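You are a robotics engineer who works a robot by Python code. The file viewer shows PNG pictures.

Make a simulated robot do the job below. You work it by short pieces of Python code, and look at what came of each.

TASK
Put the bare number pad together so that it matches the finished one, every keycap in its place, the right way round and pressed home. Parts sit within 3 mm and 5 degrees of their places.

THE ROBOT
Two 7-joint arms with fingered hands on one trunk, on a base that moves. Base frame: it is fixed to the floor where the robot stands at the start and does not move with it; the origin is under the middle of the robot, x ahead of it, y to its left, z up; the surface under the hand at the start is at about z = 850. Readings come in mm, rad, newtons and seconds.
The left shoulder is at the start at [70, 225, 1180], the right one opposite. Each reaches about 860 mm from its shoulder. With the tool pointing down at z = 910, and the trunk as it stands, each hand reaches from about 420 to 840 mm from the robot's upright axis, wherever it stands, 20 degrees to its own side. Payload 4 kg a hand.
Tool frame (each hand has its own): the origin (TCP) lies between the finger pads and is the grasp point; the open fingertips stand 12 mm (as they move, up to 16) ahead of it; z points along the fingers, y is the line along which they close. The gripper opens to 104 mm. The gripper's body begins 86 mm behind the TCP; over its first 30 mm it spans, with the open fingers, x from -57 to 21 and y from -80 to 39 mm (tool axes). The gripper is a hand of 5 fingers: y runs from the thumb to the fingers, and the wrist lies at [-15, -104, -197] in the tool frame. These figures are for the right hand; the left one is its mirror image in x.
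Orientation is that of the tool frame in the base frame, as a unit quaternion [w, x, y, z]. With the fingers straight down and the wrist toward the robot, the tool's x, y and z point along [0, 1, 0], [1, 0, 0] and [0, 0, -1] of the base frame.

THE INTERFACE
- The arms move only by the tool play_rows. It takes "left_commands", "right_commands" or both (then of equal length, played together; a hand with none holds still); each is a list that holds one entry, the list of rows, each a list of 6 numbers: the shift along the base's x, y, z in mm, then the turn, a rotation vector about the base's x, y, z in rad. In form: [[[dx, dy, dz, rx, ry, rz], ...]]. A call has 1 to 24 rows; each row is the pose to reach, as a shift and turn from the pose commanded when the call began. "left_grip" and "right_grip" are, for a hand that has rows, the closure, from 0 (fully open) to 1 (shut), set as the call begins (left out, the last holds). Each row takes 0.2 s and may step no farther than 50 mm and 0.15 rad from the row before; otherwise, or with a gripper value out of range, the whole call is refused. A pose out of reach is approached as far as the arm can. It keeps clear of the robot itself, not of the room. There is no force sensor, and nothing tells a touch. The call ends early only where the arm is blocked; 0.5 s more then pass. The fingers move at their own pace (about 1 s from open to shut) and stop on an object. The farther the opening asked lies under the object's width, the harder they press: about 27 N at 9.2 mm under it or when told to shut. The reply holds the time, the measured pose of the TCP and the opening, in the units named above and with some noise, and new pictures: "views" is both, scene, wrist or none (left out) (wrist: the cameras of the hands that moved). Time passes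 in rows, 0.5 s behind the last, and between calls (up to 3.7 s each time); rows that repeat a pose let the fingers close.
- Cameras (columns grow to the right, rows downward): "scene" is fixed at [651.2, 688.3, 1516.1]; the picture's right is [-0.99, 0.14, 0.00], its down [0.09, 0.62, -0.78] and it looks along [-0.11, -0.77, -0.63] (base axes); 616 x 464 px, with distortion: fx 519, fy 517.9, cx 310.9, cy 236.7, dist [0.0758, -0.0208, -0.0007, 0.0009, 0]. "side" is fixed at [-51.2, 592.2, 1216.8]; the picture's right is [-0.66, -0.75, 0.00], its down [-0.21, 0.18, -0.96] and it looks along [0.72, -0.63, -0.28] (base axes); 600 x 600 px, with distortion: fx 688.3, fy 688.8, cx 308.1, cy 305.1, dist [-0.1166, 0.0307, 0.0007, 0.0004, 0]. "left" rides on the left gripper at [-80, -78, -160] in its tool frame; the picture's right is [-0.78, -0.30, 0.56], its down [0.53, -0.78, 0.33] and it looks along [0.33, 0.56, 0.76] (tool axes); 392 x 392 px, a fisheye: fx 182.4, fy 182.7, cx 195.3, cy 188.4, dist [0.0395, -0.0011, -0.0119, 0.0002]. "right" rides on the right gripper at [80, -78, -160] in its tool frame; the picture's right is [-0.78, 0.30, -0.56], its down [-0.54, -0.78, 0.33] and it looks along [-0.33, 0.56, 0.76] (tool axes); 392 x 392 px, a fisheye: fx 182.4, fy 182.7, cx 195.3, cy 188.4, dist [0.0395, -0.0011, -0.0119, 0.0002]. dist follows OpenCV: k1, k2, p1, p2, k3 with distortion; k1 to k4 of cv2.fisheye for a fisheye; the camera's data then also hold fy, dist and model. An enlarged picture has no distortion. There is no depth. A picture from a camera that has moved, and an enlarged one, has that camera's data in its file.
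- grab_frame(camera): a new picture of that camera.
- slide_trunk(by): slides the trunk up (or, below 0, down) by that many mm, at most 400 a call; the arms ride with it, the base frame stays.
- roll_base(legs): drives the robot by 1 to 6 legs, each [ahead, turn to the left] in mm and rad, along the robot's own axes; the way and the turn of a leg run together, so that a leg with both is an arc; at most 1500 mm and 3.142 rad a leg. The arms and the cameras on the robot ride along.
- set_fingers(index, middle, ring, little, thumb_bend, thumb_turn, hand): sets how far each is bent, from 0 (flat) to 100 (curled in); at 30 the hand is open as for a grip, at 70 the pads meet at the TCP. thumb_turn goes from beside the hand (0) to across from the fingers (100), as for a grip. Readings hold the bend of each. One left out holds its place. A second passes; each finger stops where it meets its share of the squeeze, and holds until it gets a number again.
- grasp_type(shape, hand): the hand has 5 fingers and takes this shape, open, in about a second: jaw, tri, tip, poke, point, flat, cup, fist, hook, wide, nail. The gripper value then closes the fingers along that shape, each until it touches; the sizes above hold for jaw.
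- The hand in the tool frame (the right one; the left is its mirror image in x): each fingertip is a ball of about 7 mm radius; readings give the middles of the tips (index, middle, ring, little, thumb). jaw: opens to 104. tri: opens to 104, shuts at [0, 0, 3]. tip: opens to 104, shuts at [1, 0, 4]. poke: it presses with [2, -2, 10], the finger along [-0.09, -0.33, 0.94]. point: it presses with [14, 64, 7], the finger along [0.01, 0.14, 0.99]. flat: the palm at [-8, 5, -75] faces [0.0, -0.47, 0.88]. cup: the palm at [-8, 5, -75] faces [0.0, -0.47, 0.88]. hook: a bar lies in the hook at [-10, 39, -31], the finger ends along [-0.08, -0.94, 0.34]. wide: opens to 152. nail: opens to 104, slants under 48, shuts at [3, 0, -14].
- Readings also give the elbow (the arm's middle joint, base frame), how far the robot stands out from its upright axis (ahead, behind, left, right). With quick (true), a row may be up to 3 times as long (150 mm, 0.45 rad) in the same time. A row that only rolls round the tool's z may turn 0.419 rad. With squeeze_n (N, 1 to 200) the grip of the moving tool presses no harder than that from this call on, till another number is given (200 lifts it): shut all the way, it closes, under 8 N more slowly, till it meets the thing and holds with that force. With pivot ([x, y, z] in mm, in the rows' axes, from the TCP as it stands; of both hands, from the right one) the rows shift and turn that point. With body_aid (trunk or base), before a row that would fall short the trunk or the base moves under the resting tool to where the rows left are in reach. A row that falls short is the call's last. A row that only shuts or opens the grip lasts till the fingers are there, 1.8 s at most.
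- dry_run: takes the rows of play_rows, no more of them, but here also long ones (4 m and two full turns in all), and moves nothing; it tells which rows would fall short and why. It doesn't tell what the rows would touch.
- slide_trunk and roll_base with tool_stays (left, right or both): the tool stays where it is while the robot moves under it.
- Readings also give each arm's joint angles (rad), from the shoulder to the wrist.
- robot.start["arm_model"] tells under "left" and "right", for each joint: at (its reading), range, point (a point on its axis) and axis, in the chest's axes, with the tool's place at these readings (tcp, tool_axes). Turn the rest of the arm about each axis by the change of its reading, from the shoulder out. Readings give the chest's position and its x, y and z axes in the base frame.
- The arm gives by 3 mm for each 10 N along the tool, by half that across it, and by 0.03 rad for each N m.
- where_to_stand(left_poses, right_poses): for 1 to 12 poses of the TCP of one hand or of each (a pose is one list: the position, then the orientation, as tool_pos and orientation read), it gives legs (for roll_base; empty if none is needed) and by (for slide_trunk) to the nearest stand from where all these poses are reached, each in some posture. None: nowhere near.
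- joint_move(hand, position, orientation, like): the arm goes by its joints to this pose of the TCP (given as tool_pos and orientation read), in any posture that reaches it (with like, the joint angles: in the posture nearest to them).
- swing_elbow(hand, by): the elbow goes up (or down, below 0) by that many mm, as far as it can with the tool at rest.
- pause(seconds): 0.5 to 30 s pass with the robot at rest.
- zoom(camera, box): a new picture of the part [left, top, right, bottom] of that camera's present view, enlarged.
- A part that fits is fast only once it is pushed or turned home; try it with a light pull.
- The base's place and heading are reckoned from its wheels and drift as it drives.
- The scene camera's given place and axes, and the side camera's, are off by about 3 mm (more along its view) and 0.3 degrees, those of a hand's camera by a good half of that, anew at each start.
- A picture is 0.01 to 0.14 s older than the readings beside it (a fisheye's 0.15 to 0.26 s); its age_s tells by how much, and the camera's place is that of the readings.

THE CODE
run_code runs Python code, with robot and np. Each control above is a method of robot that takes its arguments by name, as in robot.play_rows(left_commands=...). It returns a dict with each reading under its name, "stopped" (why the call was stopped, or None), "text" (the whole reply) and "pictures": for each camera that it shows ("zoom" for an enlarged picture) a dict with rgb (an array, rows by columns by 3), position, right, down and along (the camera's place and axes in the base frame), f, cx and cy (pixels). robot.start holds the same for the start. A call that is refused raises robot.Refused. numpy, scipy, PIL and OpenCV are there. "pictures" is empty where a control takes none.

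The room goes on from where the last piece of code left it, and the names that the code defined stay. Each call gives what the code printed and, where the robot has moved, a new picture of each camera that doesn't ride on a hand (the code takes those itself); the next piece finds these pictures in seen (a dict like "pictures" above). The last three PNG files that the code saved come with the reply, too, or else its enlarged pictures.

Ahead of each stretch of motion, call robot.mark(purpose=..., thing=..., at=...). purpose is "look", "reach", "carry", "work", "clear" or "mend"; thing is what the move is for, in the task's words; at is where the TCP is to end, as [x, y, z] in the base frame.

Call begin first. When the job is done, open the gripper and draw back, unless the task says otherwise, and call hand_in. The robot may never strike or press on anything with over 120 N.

Request:
begin()

```text
The code runs in /workdir/runs/start0.
t: 0.0
left_tool_pos: [541.4, 117.7, 1081.2]
left_orientation: [0.0, 0.707, 0.707, -0.001]
left_grip_width: 103.5
left_shape: jaw
left_bend: [30.0, 30.0, 30.0, 30.0, 30.0, 97.0]
left_fingertips: [[-6.4, 57.7, 2.7], [11.3, 58.9, 3.9], [27.9, 59.8, -0.3], [42.7, 57.1, -19.2], [-0.2, -59.1, 2.4]]
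left_joint angles: [1.328, 0.565, -0.949, 1.955, 0.902, -1.848, 1.056]
left_elbow: [351.0, 387.1, 1121.0]
right_tool_pos: [545.4, -263.4, 1117.5]
right_orientation: [0.001, 0.707, 0.707, 0.0]
right_grip_width: 103.8
right_shape: jaw
right_bend: [30.0, 30.0, 30.0, 30.0, 30.0, 97.0]
right_fingertips: [[6.3, 57.8, 2.1], [-11.0, 59.5, 4.0], [-28.3, 59.0, 0.2], [-42.5, 56.9, -18.8], [-0.1, -58.5, 2.1]]
right_joint angles: [1.274, 0.887, -0.724, 1.929, -2.072, 1.773, -2.398]
right_elbow: [284.7, -472.2, 1131.3]
trunk travel left (down, up): [-675.0, 265.0]
robot x, y, heading: [0.5, 1.8, 0.002]
stands out: [621.0, 270.0, 464.0, 554.0]
chest position: [0.3, 0.8, 1178.7]
chest axes: [[1.0, 0.0, -0.0002], [0.0, 1.0, 0.0001], [0.0002, -0.0001, 1.0]]
at 0 s; pictures: scene, side
```

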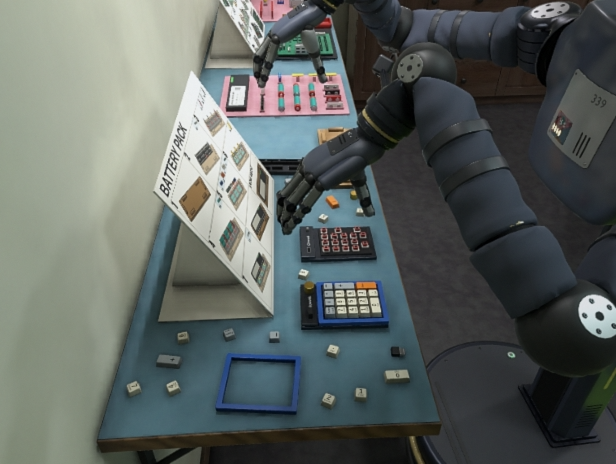

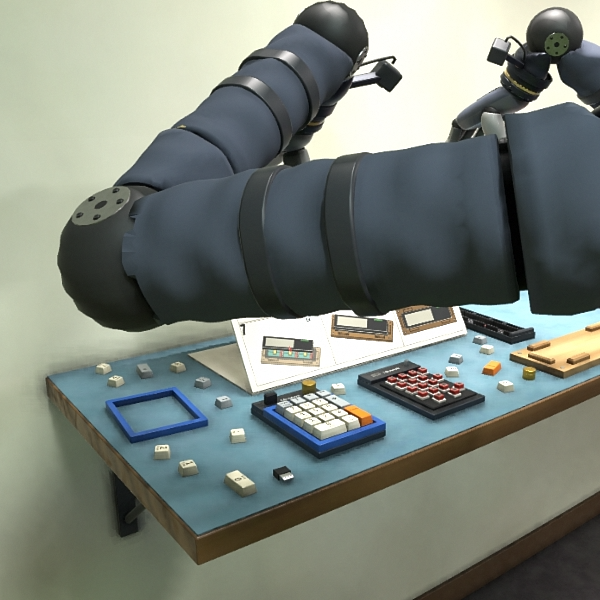

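```python
from PIL import Image
import cv2, os
print(robot.start.keys())
def save(p,name): Image.fromarray(p['rgb'].astype(np.uint8)).save(name)
r=robot.zoom(camera='scene',box=[290,215,400,335]); z1=r['pictures']['zoom']; print({k:(v if k!='rgb' else v.shape) for k,v in z1.items()})
save(z1,'a.png')
r=robot.zoom(camera='scene',box=[110,300,430,450]); save(r['pictures']['zoom'],'b.png')
r=robot.zoom(camera='scene',box=[270,150,390,270]); save(r['pictures']['zoom'],'c.png')
print(robot.start['arm_model'])
```

```text
dict_keys(['stopped', 'text', 't', 'left_tool_pos', 'left_orientation', 'left_grip_width', 'left_shape', 'left_bend', 'left_fingertips', 'left_joint angles', 'left_elbow', 'right_tool_pos', 'right_orientation', 'right_grip_width', 'right_shape', 'right_bend', 'right_fingertips', 'right_joint angles', 'right_elbow', 'trunk travel left (down, up)', 'robot x, y, heading', 'stands out', 'chest position', 'chest axes', 'pictures', 'arm_model'])
{'position': array([ 651.2,  688.3, 1516.1]), 'right': array([-0.9895,  0.1444,  0.    ]), 'down': array([ 0.0906,  0.6206, -0.7789]), 'along': array([-0.1125, -0.7707, -0.6271]), 'f': 1998.3, 'cx': 177.2, 'cy': 83.6, 'age_s': 0.023, 'rgb': (462, 616, 3)}
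{'left': {'at': [1.32889, 0.56496, -0.94963, 1.95547, 0.90251, -1.84778, 1.05662], 'range': [[-1.15192, 2.96706], [-0.40143, 2.56563], [-2.56563, 2.56563], [0.03491, 2.51327], [-2.86234, 2.86234], [-2.00713, 2.00713], [-3.00197, 3.00197]], 'point': [[69.8, 155.1, 0.1], [69.8, 225.1, 0.1], [151.0, 278.1, -19.9], [351.6, 388.0, -57.4], [392.2, 309.7, -7.8], [437.1, 133.1, 98.3], [470.2, 133.1, 54.3]], 'axis': [[0.0, -1.0, 0.0001], [0.2393, 0.0001, 0.9709], [-0.8201, -0.5353, 0.2022], [0.1079, -0.4917, -0.8641], [-0.2132, 0.8375, -0.5032], [-0.6953, -0.4919, -0.5241], [-0.6019, 0.0, 0.7985]], 'slides': [False, False, False, False, False, False, False], 'tcp': [541.6, 118.1, -99.0], 'tool_axes': [[-0.0001, 1.0, -0.0001], [1.0, 0.0001, 0.0002], [0.0002, -0.0001, -1.0]]}, 'right': {'at': [1.27426, 0.8875, -0.72449, 1.92789, -2.07101, 1.77378, -2.39826], 'range': [[-1.15192, 2.96706], [-0.40143, 2.56563], [-2.56563, 2.56563], [0.03491, 2.51327], [-2.86234, 2.86234], [-2.00713, 2.00713], [-3.00197, 3.00197]], 'point': [[69.8, -154.9, 0.1], [69.8, -224.9, 0.1], [129.5, -301.7, -18.2], [283.2, -472.5, -49.4], [344.6, -418.3, 10.1], [440.4, -278.5, 135.5], [473.5, -278.5, 91.6]], 'axis': [[0.0, -1.0, 0.0001], [-0.292, -0.0001, -0.9564], [0.6039, -0.7755, -0.1843], [-0.3619, -0.4728, 0.8034], [0.4544, 0.6631, 0.5948], [-0.5407, 0.736, -0.4074], [0.6018, 0.0001, -0.7987]], 'slides': [False, False, False, False, False, False, False], 'tcp': [544.8, -263.5, -61.8], 'tool_axes': [[-0.0004, 1.0, -0.0002], [1.0, 0.0004, 0.0], [0.0, -0.0002, -1.0]]}}
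at 0 s; pictures: a.png, b.png, c.png
```

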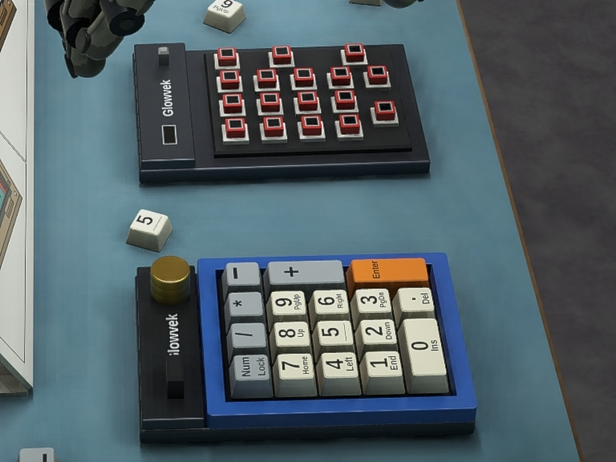

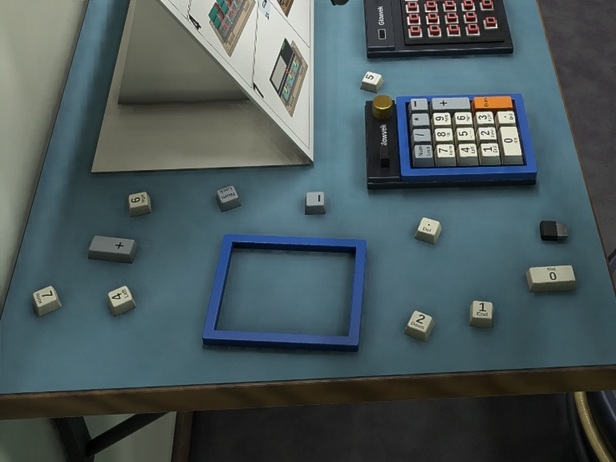

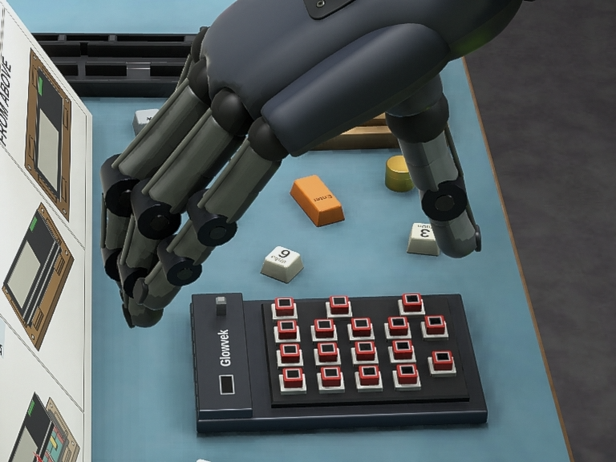

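```python
r=robot.zoom(camera='side',box=[240,350,400,470]); s1=r['pictures']['zoom']; save(s1,'a.png')
r=robot.zoom(camera='side',box=[350,320,550,440]); s2=r['pictures']['zoom']; save(s2,'b.png')
r=robot.zoom(camera='side',box=[80,340,320,520]); s3=r['pictures']['zoom']; save(s3,'c.png')
print({k:(v if k!='rgb' else v.shape) for k,v in s1.items()})
```

```text
{'position': array([ -51.2,  592.2, 1216.8]), 'right': array([-0.6606, -0.7507,  0.    ]), 'down': array([-0.2071,  0.1823, -0.9612]), 'along': array([ 0.7216, -0.6349, -0.2759]), 'f': 2560.1, 'cx': 255.1, 'cy': -92.7, 'age_s': 0.032, 'rgb': (600, 600, 3)}
at 0 s; pictures: a.png, b.png, c.png
```

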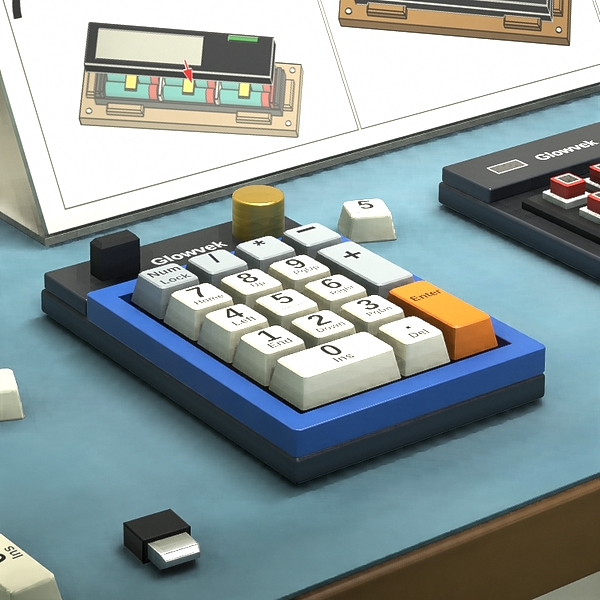

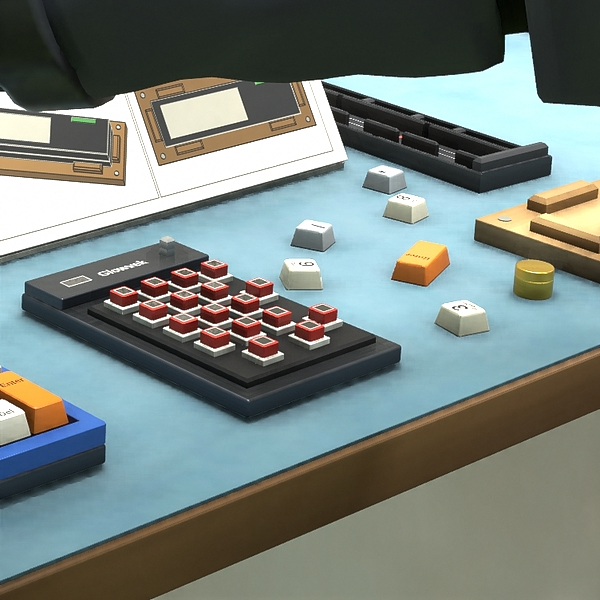

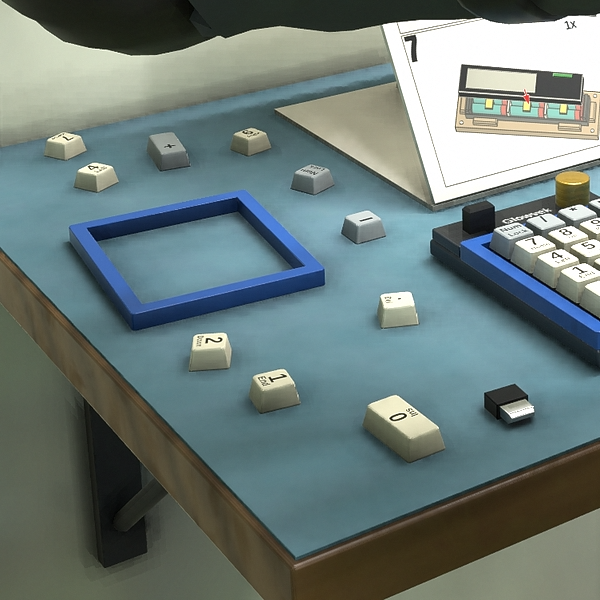

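```python
r=robot.grab_frame(camera='left'); L0=r['pictures']['left']; print({k:(v if k!='rgb' else v.shape) for k,v in L0.items()})
r=robot.grab_frame(camera='right'); R0=r['pictures']['right']; print({k:(v if k!='rgb' else v.shape) for k,v in R0.items()})
Image.fromarray(L0['rgb']).resize((980,980),Image.LANCZOS).save('a.png')
Image.fromarray(R0['rgb']).resize((980,980),Image.LANCZOS).save('b.png')
```

```text
{'position': array([ 466. ,   38.5, 1241. ]), 'right': array([-0.2964, -0.7761, -0.5565]), 'down': array([-0.7769,  0.5349, -0.3322]), 'along': array([ 0.5555,  0.3339, -0.7616]), 'f': 182.4, 'cx': 195.3, 'cy': 188.4, 'fy': 182.7, 'dist': array([ 0.0395, -0.0011, -0.0119,  0.0002]), 'model': 'fisheye', 'age_s': 0.229, 'rgb': (392, 392, 3)}
{'position': array([ 467. , -184.3, 1278. ]), 'right': array([ 0.2976, -0.7759,  0.5563]), 'down': array([-0.7759, -0.5361, -0.3326]), 'along': array([ 0.5563, -0.3326, -0.7615]), 'f': 182.4, 'cx': 195.3, 'cy': 188.4, 'fy': 182.7, 'dist': array([ 0.0395, -0.0011, -0.0119,  0.0002]), 'model': 'fisheye', 'age_s': 0.208, 'rgb': (392, 392, 3)}
at 0 s; pictures: a.png, b.png
```

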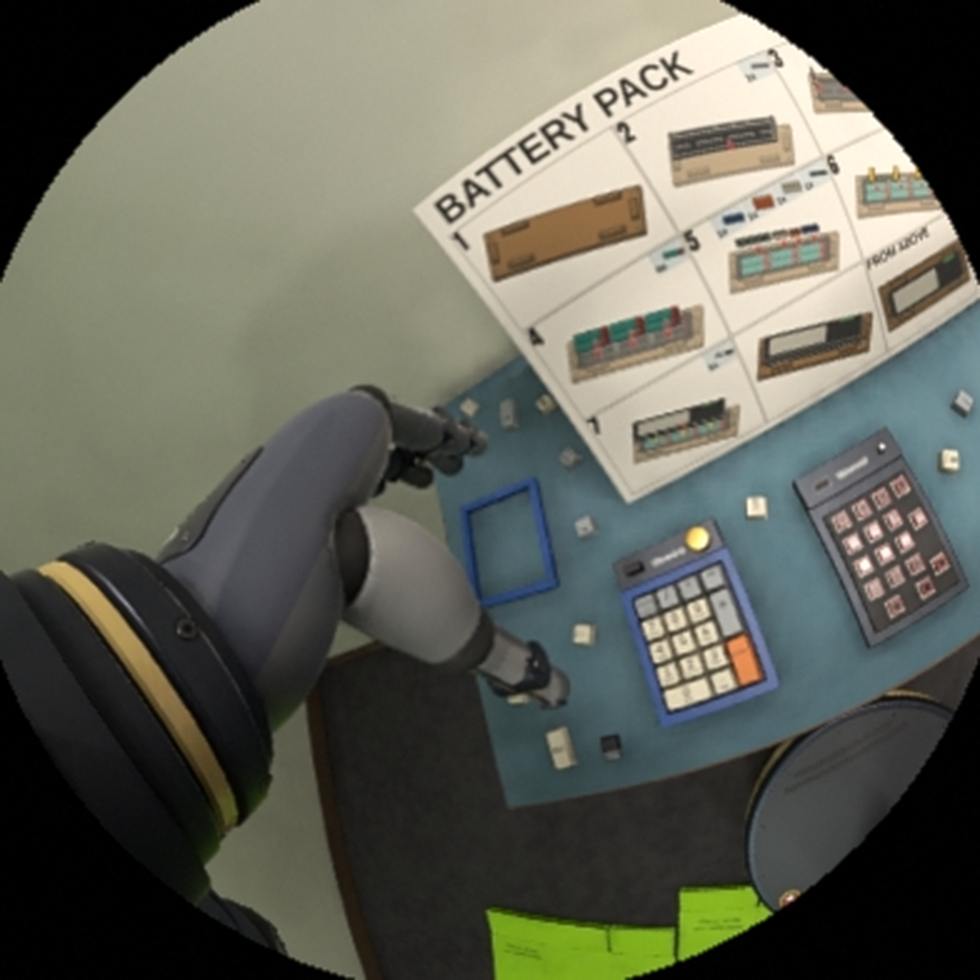

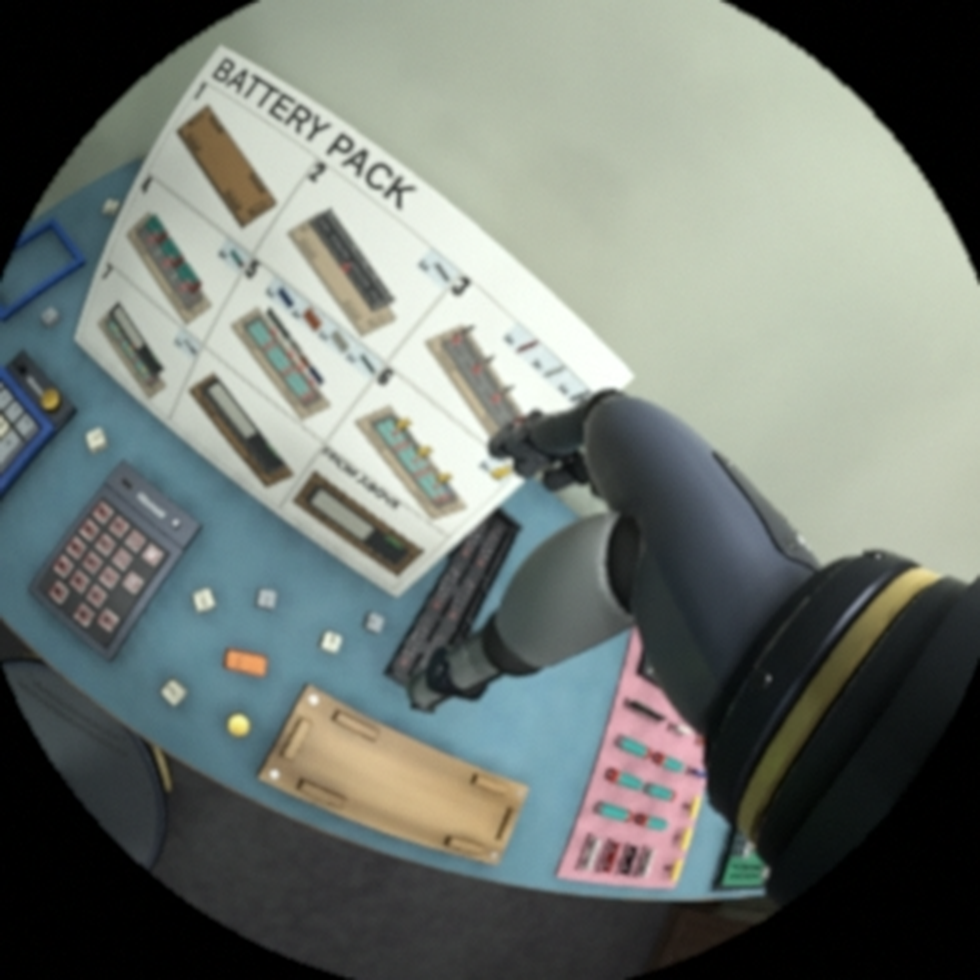

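```python
import time, subprocess
from scipy.spatial.transform import Rotation as Rot
def proj(p,X):
    X=np.asarray(X,float); d=X-p['position']
    x=d@p['right']; y=d@p['down']; z=d@p['along']
    if p.get('model')=='fisheye':
        r=np.hypot(x,y); th=np.arctan2(r,z); k=p['dist']
        td=th*(1+k[0]*th**2+k[1]*th**4+k[2]*th**6+k[3]*th**8)
        s=td/np.maximum(r,1e-9)
        return np.stack([p['f']*x*s+p['cx'],p['fy']*y*s+p['cy']],-1)
    x=x/z; y=y/z
    if 'dist' in p:
        k1,k2,p1,p2,k3=p['dist']; r2=x*x+y*y; g=1+k1*r2+k2*r2**2+k3*r2**3
        x,y=x*g+2*p1*x*y+p2*(r2+2*x*x), y*g+p1*(r2+2*y*y)+2*p2*x*y
    return np.stack([p['f']*x+p['cx'],p.get('fy',p['f'])*y+p['cy']],-1)
def ray(p,u,v):
    assert 'dist' not in p
    d=p['along']+p['right']*(u-p['cx'])/p['f']+p['down']*(v-p['cy'])/p['f']
    return d/np.linalg.norm(d)
def hit(p,u,v,z):
    d=ray(p,u,v); return p['position']+d*(z-p['position'][2])/d[2]
def tri(obs):
    A=np.zeros((3,3)); b=np.zeros(3); R=[]
    for p,u,v in obs:
        d=ray(p,u,v); M=np.eye(3)-np.outer(d,d); A+=M; b+=M@p['position']; R.append((M,p['position']))
    X=np.linalg.solve(A,b); return X,[round(float(np.linalg.norm(M@(X-c))),2) for M,c in R]
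base={c:robot.grab_frame(camera=c)['pictures'][c] for c in ['scene','side','left','right']}
for c in base: print(c,{k:(v if k!='rgb' else v.shape) for k,v in base[c].items()})
def zoomat(cam,X,half=None,mag=6,b=None):
    if b is None: b=robot.grab_frame(camera=cam)['pictures'][cam] if cam in('left','right') else base[cam]
    H,W=b['rgb'].shape[:2]; u,v=proj(b,X)
    hw=W/mag/2; hh=H/mag/2
    u=min(max(u,hw),W-hw); v=min(max(v,hh),H-hh)
    return robot.zoom(camera=cam,box=[int(round(u-hw)),int(round(v-hh)),int(round(u+hw)),int(round(v+hh))])['pictures']['zoom']
t=time.time()
z=zoomat('left',[540,20,860],mag=4); print(time.time()-t,{k:(v if k!='rgb' else v.shape) for k,v in z.items()}); save(z,'a.png')
z=zoomat('right',[540,-130,860],mag=4); save(z,'b.png')
z=zoomat('left',[540,-100,860],mag=5); save(z,'c.png')
```

```text
scene {'position': array([ 651.2,  688.3, 1516.1]), 'right': array([-0.9895,  0.1444,  0.    ]), 'down': array([ 0.0906,  0.6206, -0.7789]), 'along': array([-0.1125, -0.7707, -0.6271]), 'f': 519.0, 'cx': 310.9, 'cy': 236.7, 'fy': 517.9, 'dist': array([ 0.0758, -0.0208, -0.0007,  0.0009,  0.    ]), 'model': 'radial', 'age_s': 0.023, 'rgb': (464, 616, 3)}
side {'position': array([ -51.2,  592.2, 1216.8]), 'right': array([-0.6606, -0.7507,  0.    ]), 'down': array([-0.2071,  0.1823, -0.9612]), 'along': array([ 0.7216, -0.6349, -0.2759]), 'f': 688.3, 'cx': 308.1, 'cy': 305.1, 'fy': 688.8, 'dist': array([-0.1166,  0.0307,  0.0007,  0.0004,  0.    ]), 'model': 'radial', 'age_s': 0.032, 'rgb': (600, 600, 3)}
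left {'position': array([ 466. ,   38.5, 1241. ]), 'right': array([-0.2964, -0.7761, -0.5565]), 'down': array([-0.7769,  0.5349, -0.3322]), 'along': array([ 0.5555,  0.3339, -0.7616]), 'f': 182.4, 'cx': 195.3, 'cy': 188.4, 'fy': 182.7, 'dist': array([ 0.0395, -0.0011, -0.0119,  0.0002]), 'model': 'fisheye', 'age_s': 0.229, 'rgb': (392, 392, 3)}
right {'position': array([ 467. , -184.3, 1278. ]), 'right': array([ 0.2976, -0.7759,  0.5563]), 'down': array([-0.7759, -0.5361, -0.3326]), 'along': array([ 0.5563, -0.3326, -0.7615]), 'f': 182.4, 'cx': 195.3, 'cy': 188.4, 'fy': 182.7, 'dist': array([ 0.0395, -0.0011, -0.0119,  0.0002]), 'model': 'fisheye', 'age_s': 0.208, 'rgb': (392, 392, 3)}
1.014333724975586 {'position': array([ 466. ,   38.5, 1241. ]), 'right': array([-0.2964, -0.7761, -0.5565]), 'down': array([-0.7769,  0.5349, -0.3322]), 'along': array([ 0.5555,  0.3339, -0.7616]), 'f': 462.7, 'cx': -140.4, 'cy': 89.6, 'age_s': 0.229, 'rgb': (392, 392, 3)}
at 0 s; pictures: a.png, b.png, c.png
```

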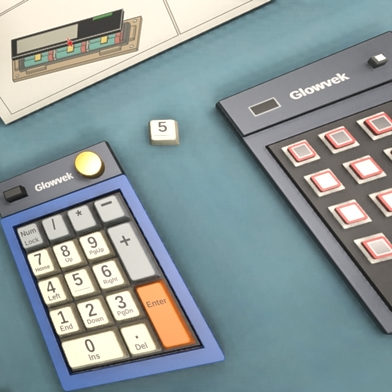

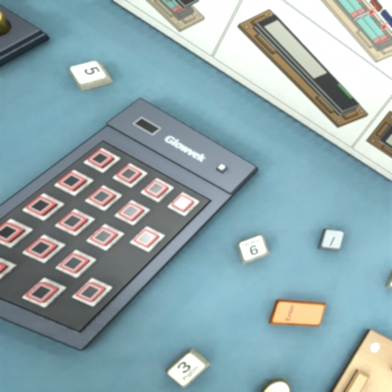

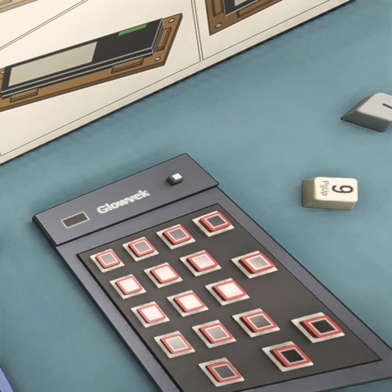

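```python
def tiles(cam,xr,yr,z=860,mag=6,b=None):
    if b is None: b=robot.grab_frame(camera=cam)['pictures'][cam]
    H,W=b['rgb'].shape[:2]
    g=np.array([[x,y,z] for x in np.linspace(*xr,30) for y in np.linspace(*yr,30)])
    uv=proj(b,g); w=W/mag; h=H/mag; sw=w*0.8; sh=h*0.8
    ok=(uv[:,0]>0)&(uv[:,0]<W)&(uv[:,1]>0)&(uv[:,1]<H)
    uv=uv[ok]; u0,v0=uv.min(0)
    cells=sorted(set((int((u-u0)//sw),int((v-v0)//sh)) for u,v in uv))
    out=[]
    for i,j in cells:
        u=u0+(i+.5)*sw; v=v0+(j+.5)*sh
        u=min(max(u,w/2),W-w/2); v=min(max(v,h/2),H-h/2)
        try: out.append(robot.zoom(camera=cam,box=[int(round(u-w/2)),int(round(v-h/2)),int(round(u+w/2)),int(round(v+h/2))])['pictures']['zoom'])
        except Exception as e: print('skip',e)
    return out
def ortho(ps,xr,yr,z,s=2.0,grid=None):
    # image up = +x, left = +y
    if isinstance(ps,dict): ps=[ps]
    xs=xr[1]-(np.arange(int((xr[1]-xr[0])*s))+.5)/s; ys=yr[1]-(np.arange(int((yr[1]-yr[0])*s))+.5)/s
    X,Y=np.meshgrid(xs,ys,indexing='ij'); P=np.stack([X,Y,np.full_like(X,z)],-1)
    out=np.zeros(X.shape+(3,),np.uint8); best=np.zeros(X.shape)
    for p in ps:
        H,W=p['rgb'].shape[:2]; uv=proj(p,P).astype(np.float32)
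        m=np.minimum(np.minimum(uv[...,0],W-1-uv[...,0]),np.minimum(uv[...,1],H-1-uv[...,1]))
        m[((P-p['position'])@p['along'])<=0]=-1
        sel=m>best
        if not sel.any(): continue
        im=cv2.remap(np.ascontiguousarray(p['rgb']),uv[...,0],uv[...,1],cv2.INTER_CUBIC)
        out[sel]=im[sel]; best[sel]=m[sel]
    if grid:
        for x in np.arange(np.ceil(xr[0]/grid)*grid,xr[1],grid):
            r=int((xr[1]-x)*s); cv2.line(out,(0,r),(12,r),(255,255,0),1); cv2.putText(out,str(int(x)),(14,r+4),0,0.4,(255,255,0),1)
        for y in np.arange(np.ceil(yr[0]/grid)*grid,yr[1],grid):
            c=int((yr[1]-y)*s); cv2.line(out,(c,0),(c,12),(255,255,0),1); cv2.putText(out,str(int(y)),(c-12,24),0,0.4,(255,255,0),1)
    return out
def show(a,n): Image.fromarray(a).save(n)
XR=(390,860); YR=(-260,380)
T0={}
t=time.time()
for c in ['scene','side','left','right']:
    T0[c]=tiles(c,XR,YR); print(c,len(T0[c]),time.time()-t)
show(ortho(T0['scene'],XR,YR,860,2,50),'a.png')
show(ortho(T0['left'],XR,YR,860,2,50),'b.png')
show(ortho(T0['right'],XR,YR,860,2,50),'c.png')
```

```text
scene 22 13.215820550918579
side 21 29.72717046737671
left 24 41.708324670791626
right 17 49.866761207580566
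at 0 s; pictures: a.png, b.png, c.png
```

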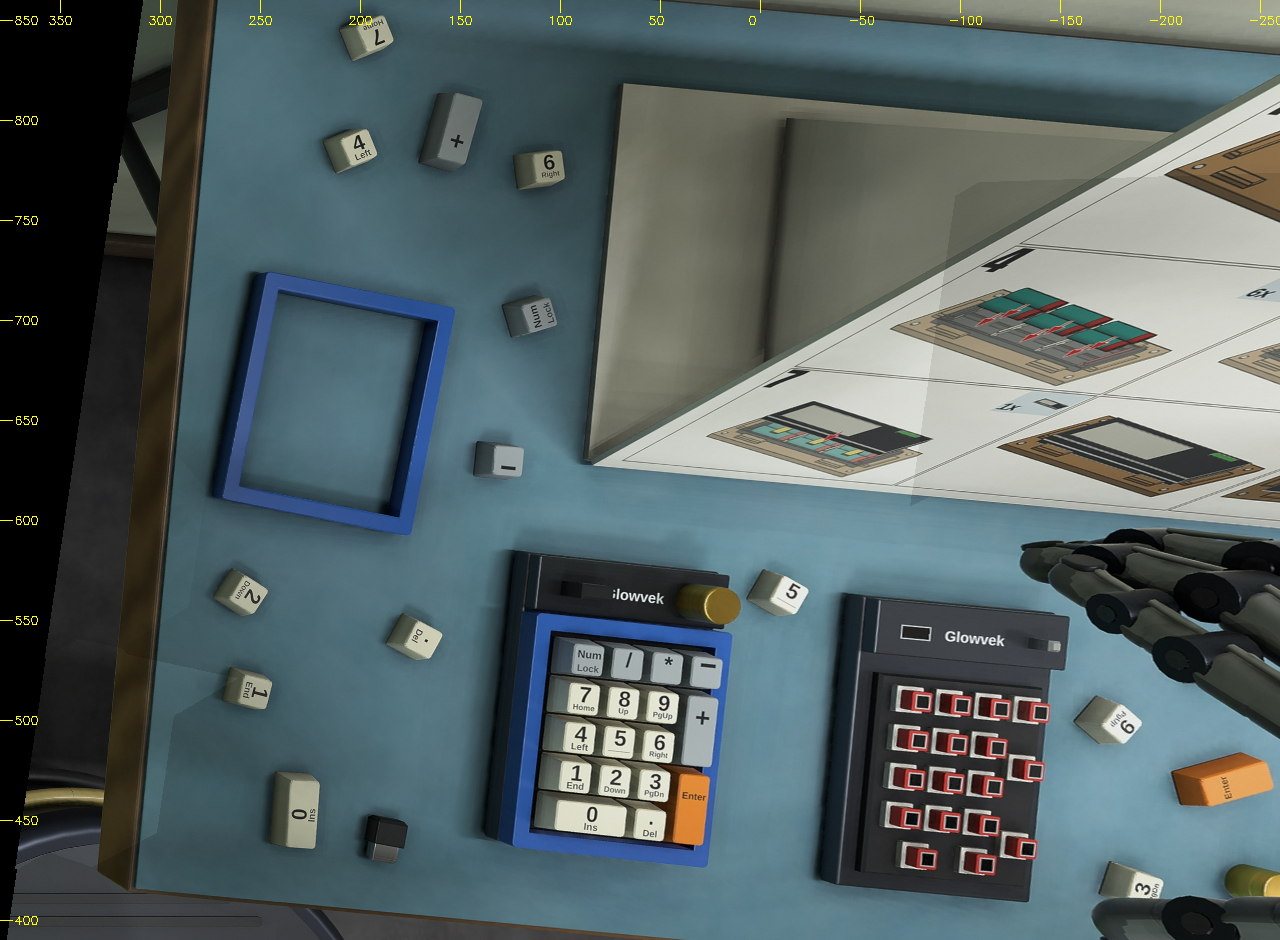

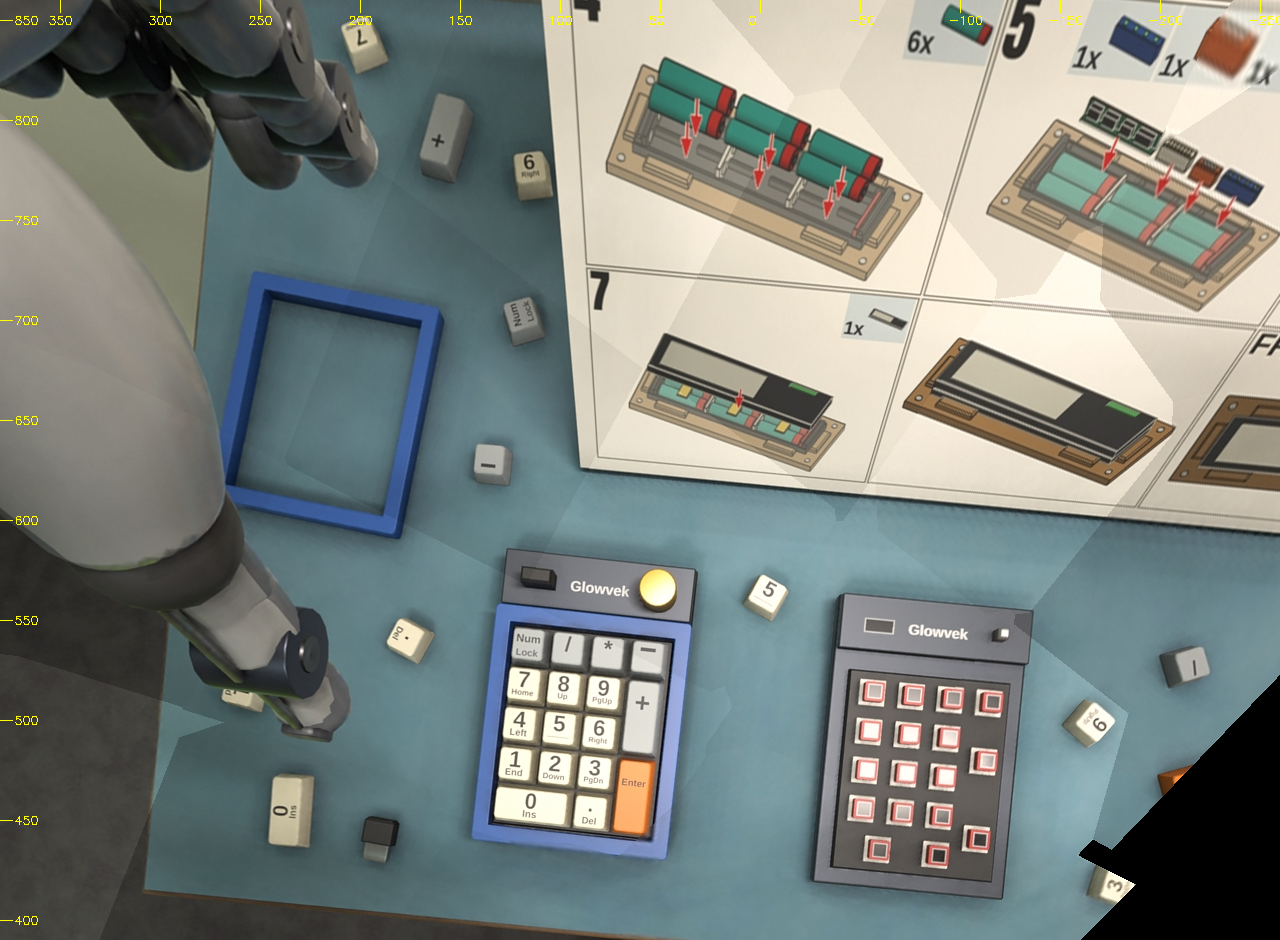

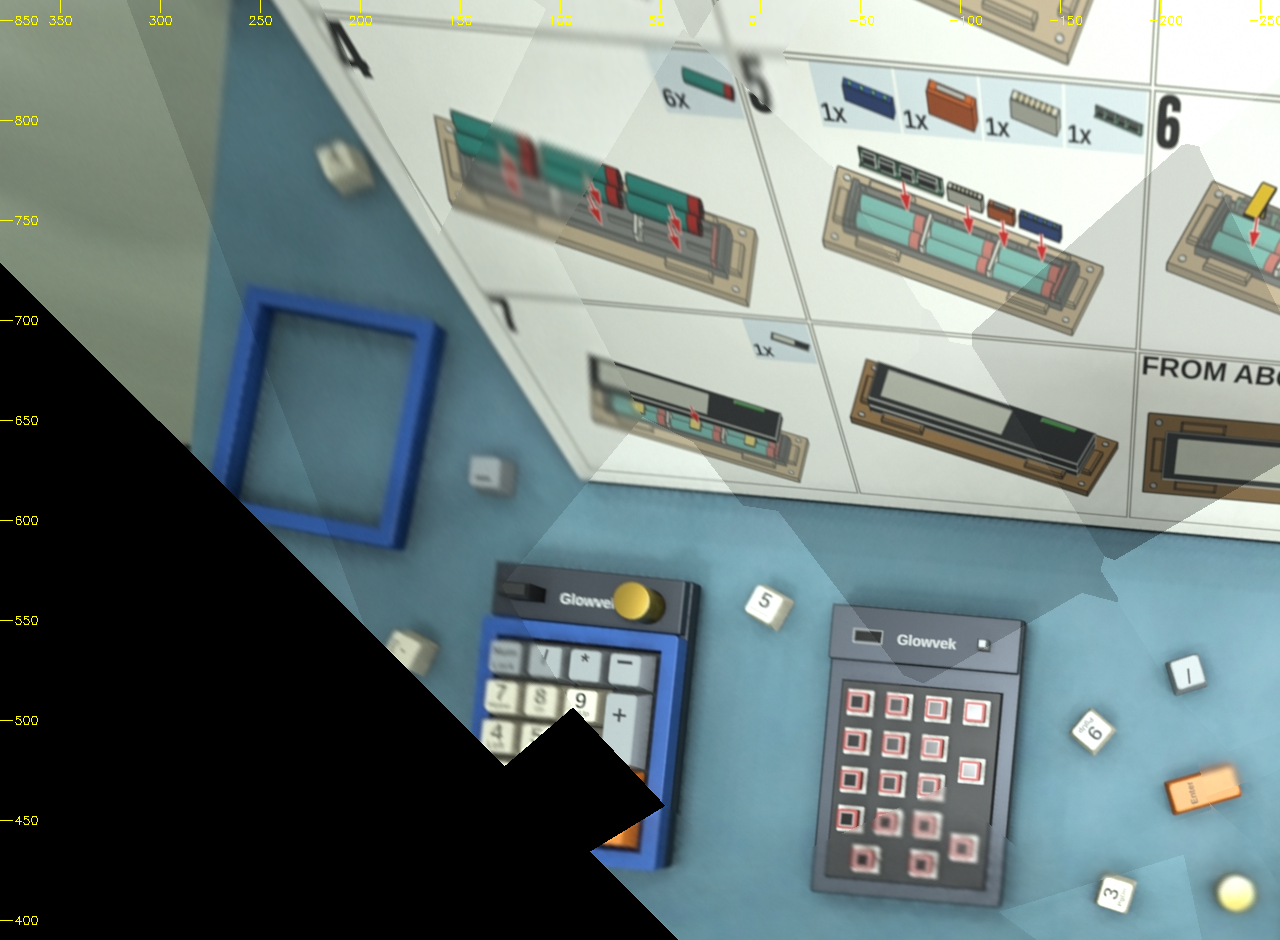

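```python
def big(p,n,k=2): 
    im=Image.fromarray(p['rgb']); im.resize((im.width*k,im.height*k),Image.LANCZOS).save(n)
z=zoomat('side',[470,-80,865],mag=9); big(z,'a.png')
z=zoomat('side',[470,70,870],mag=7); big(z,'b.png')
z=zoomat('side',[445,200,855],mag=9); big(z,'c.png')
```

```text
at 0 s; pictures: a.png, b.png, c.png
```

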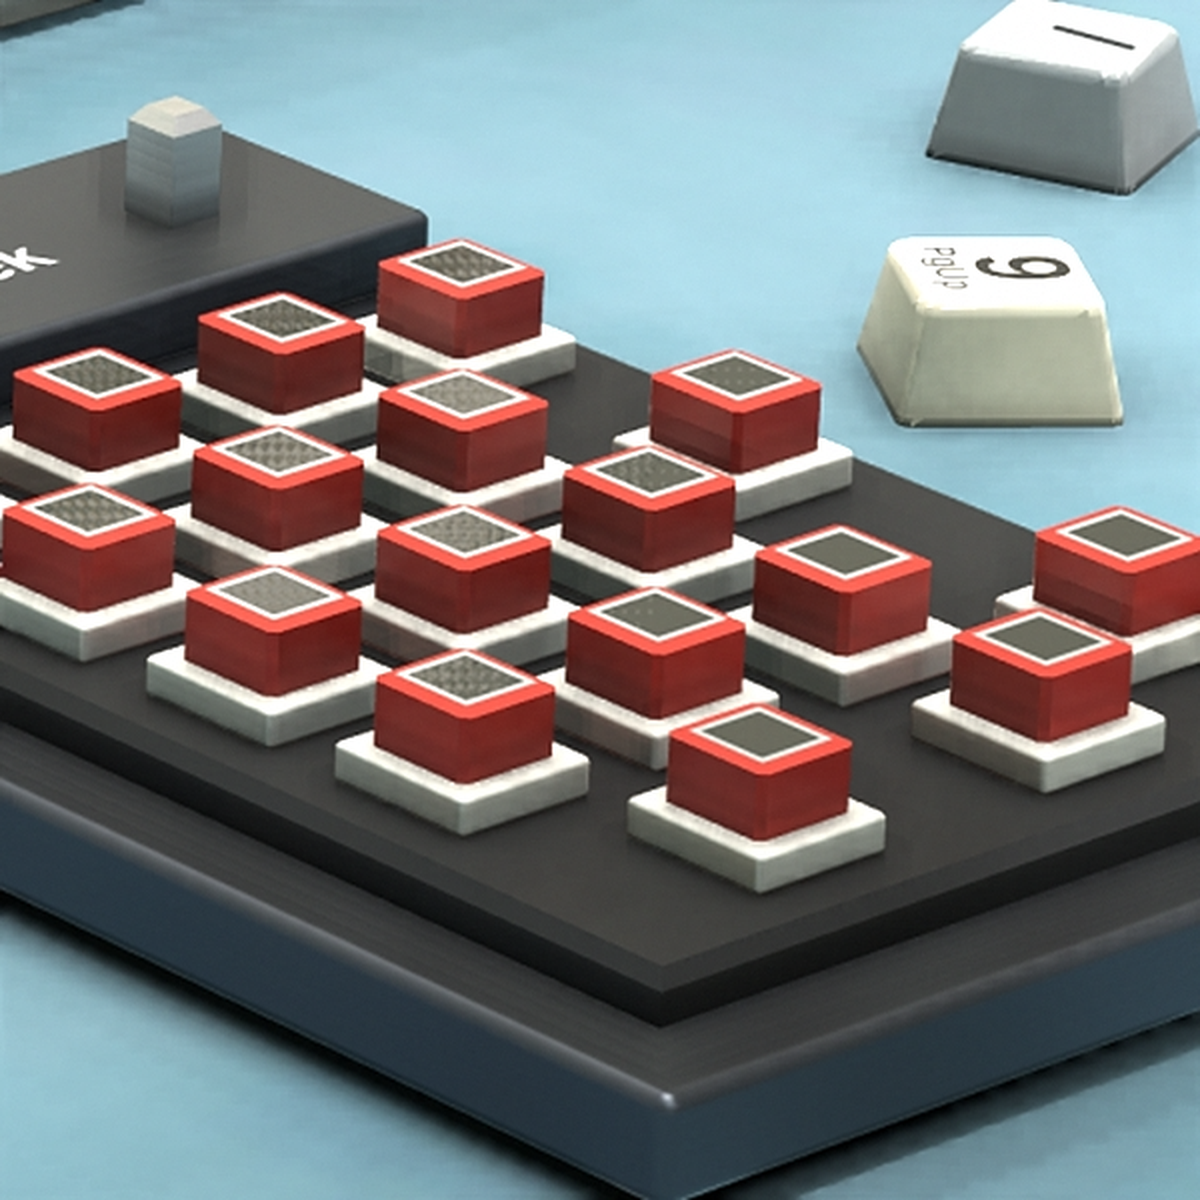

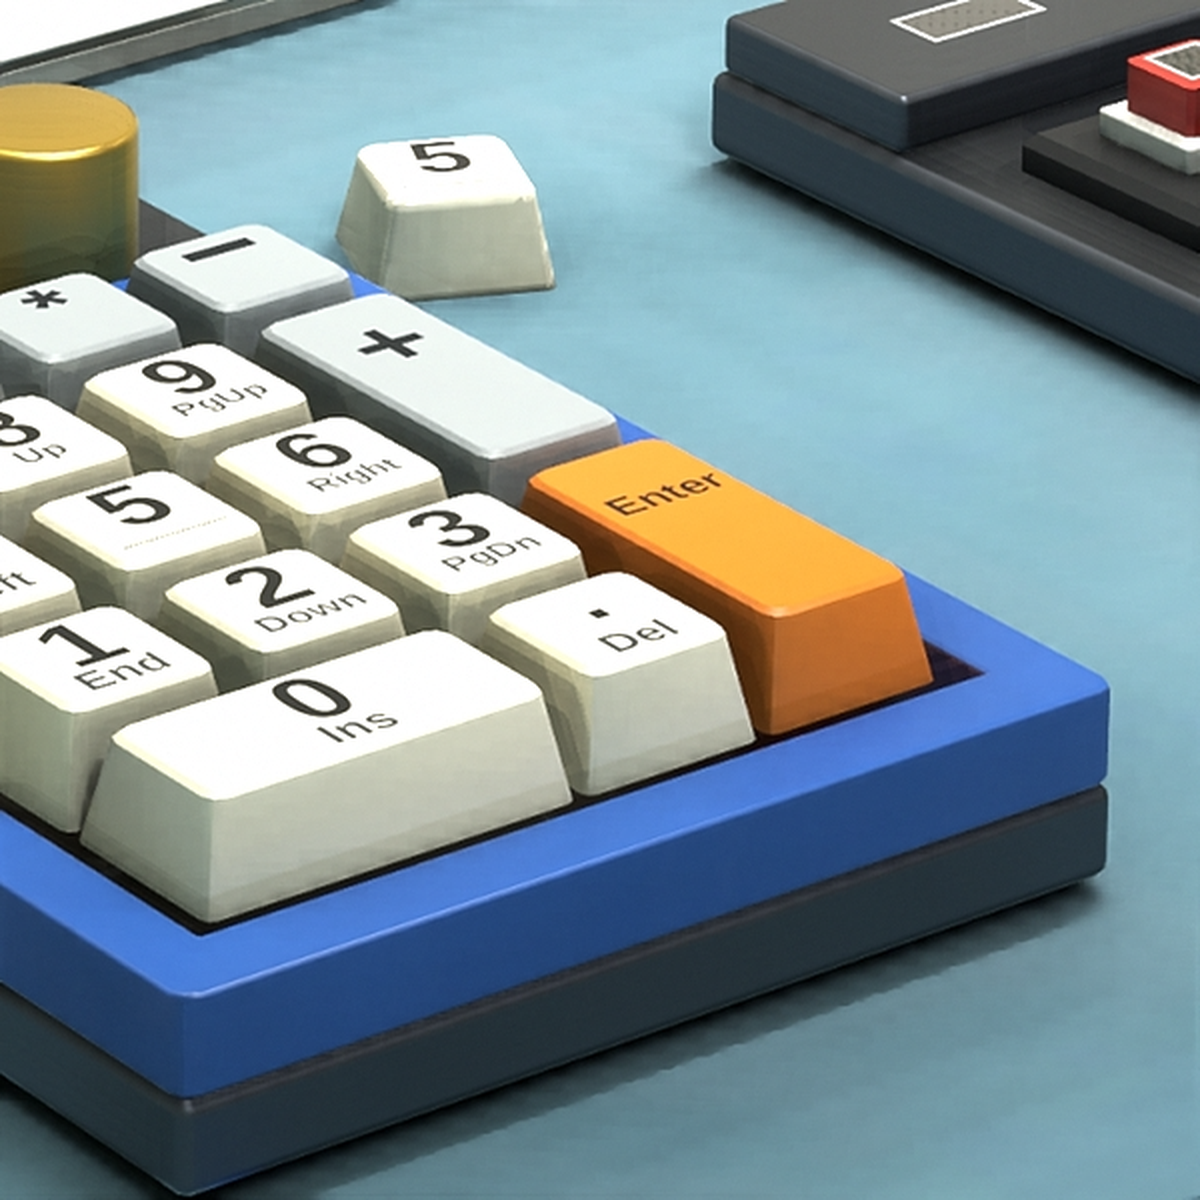

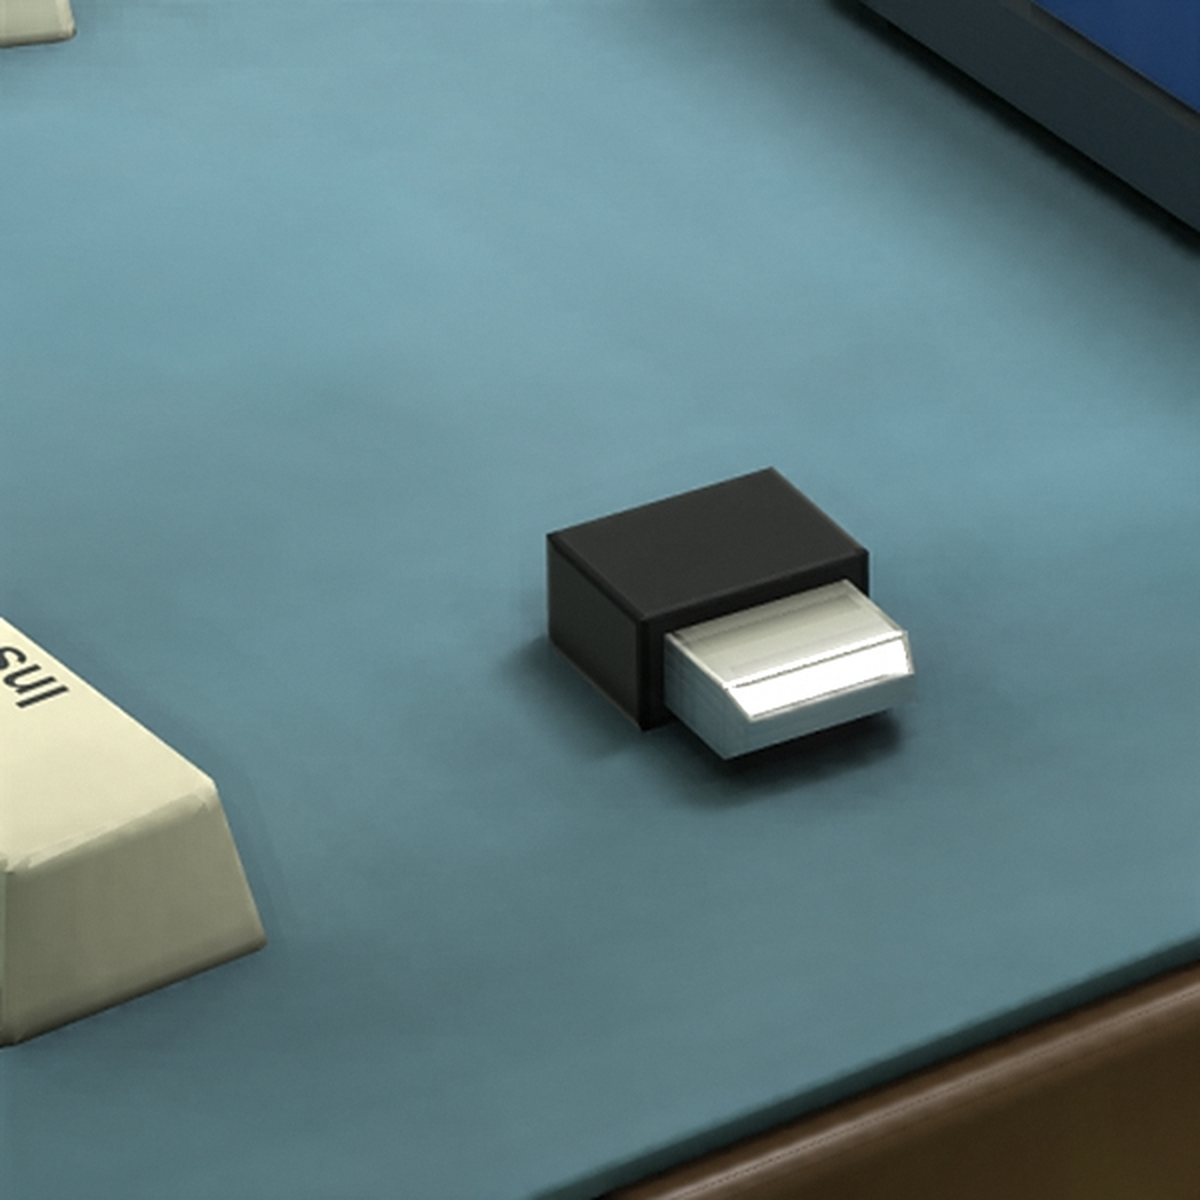

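```python
T0['right2']=tiles('right',(380,620),(-360,-150))
T0['side2']=tiles('side',(380,620),(-360,-150))
show(ortho(T0['right']+T0['right2'],(380,620),(-360,0),860,3.5,20),'a.png')
z=zoomat('side',[470,-230,855],mag=7); big(z,'b.png')
z=zoomat('scene',[490,-80,865],mag=7); big(z,'c.png')
```

```text
at 0 s; pictures: a.png, b.png, c.png
```

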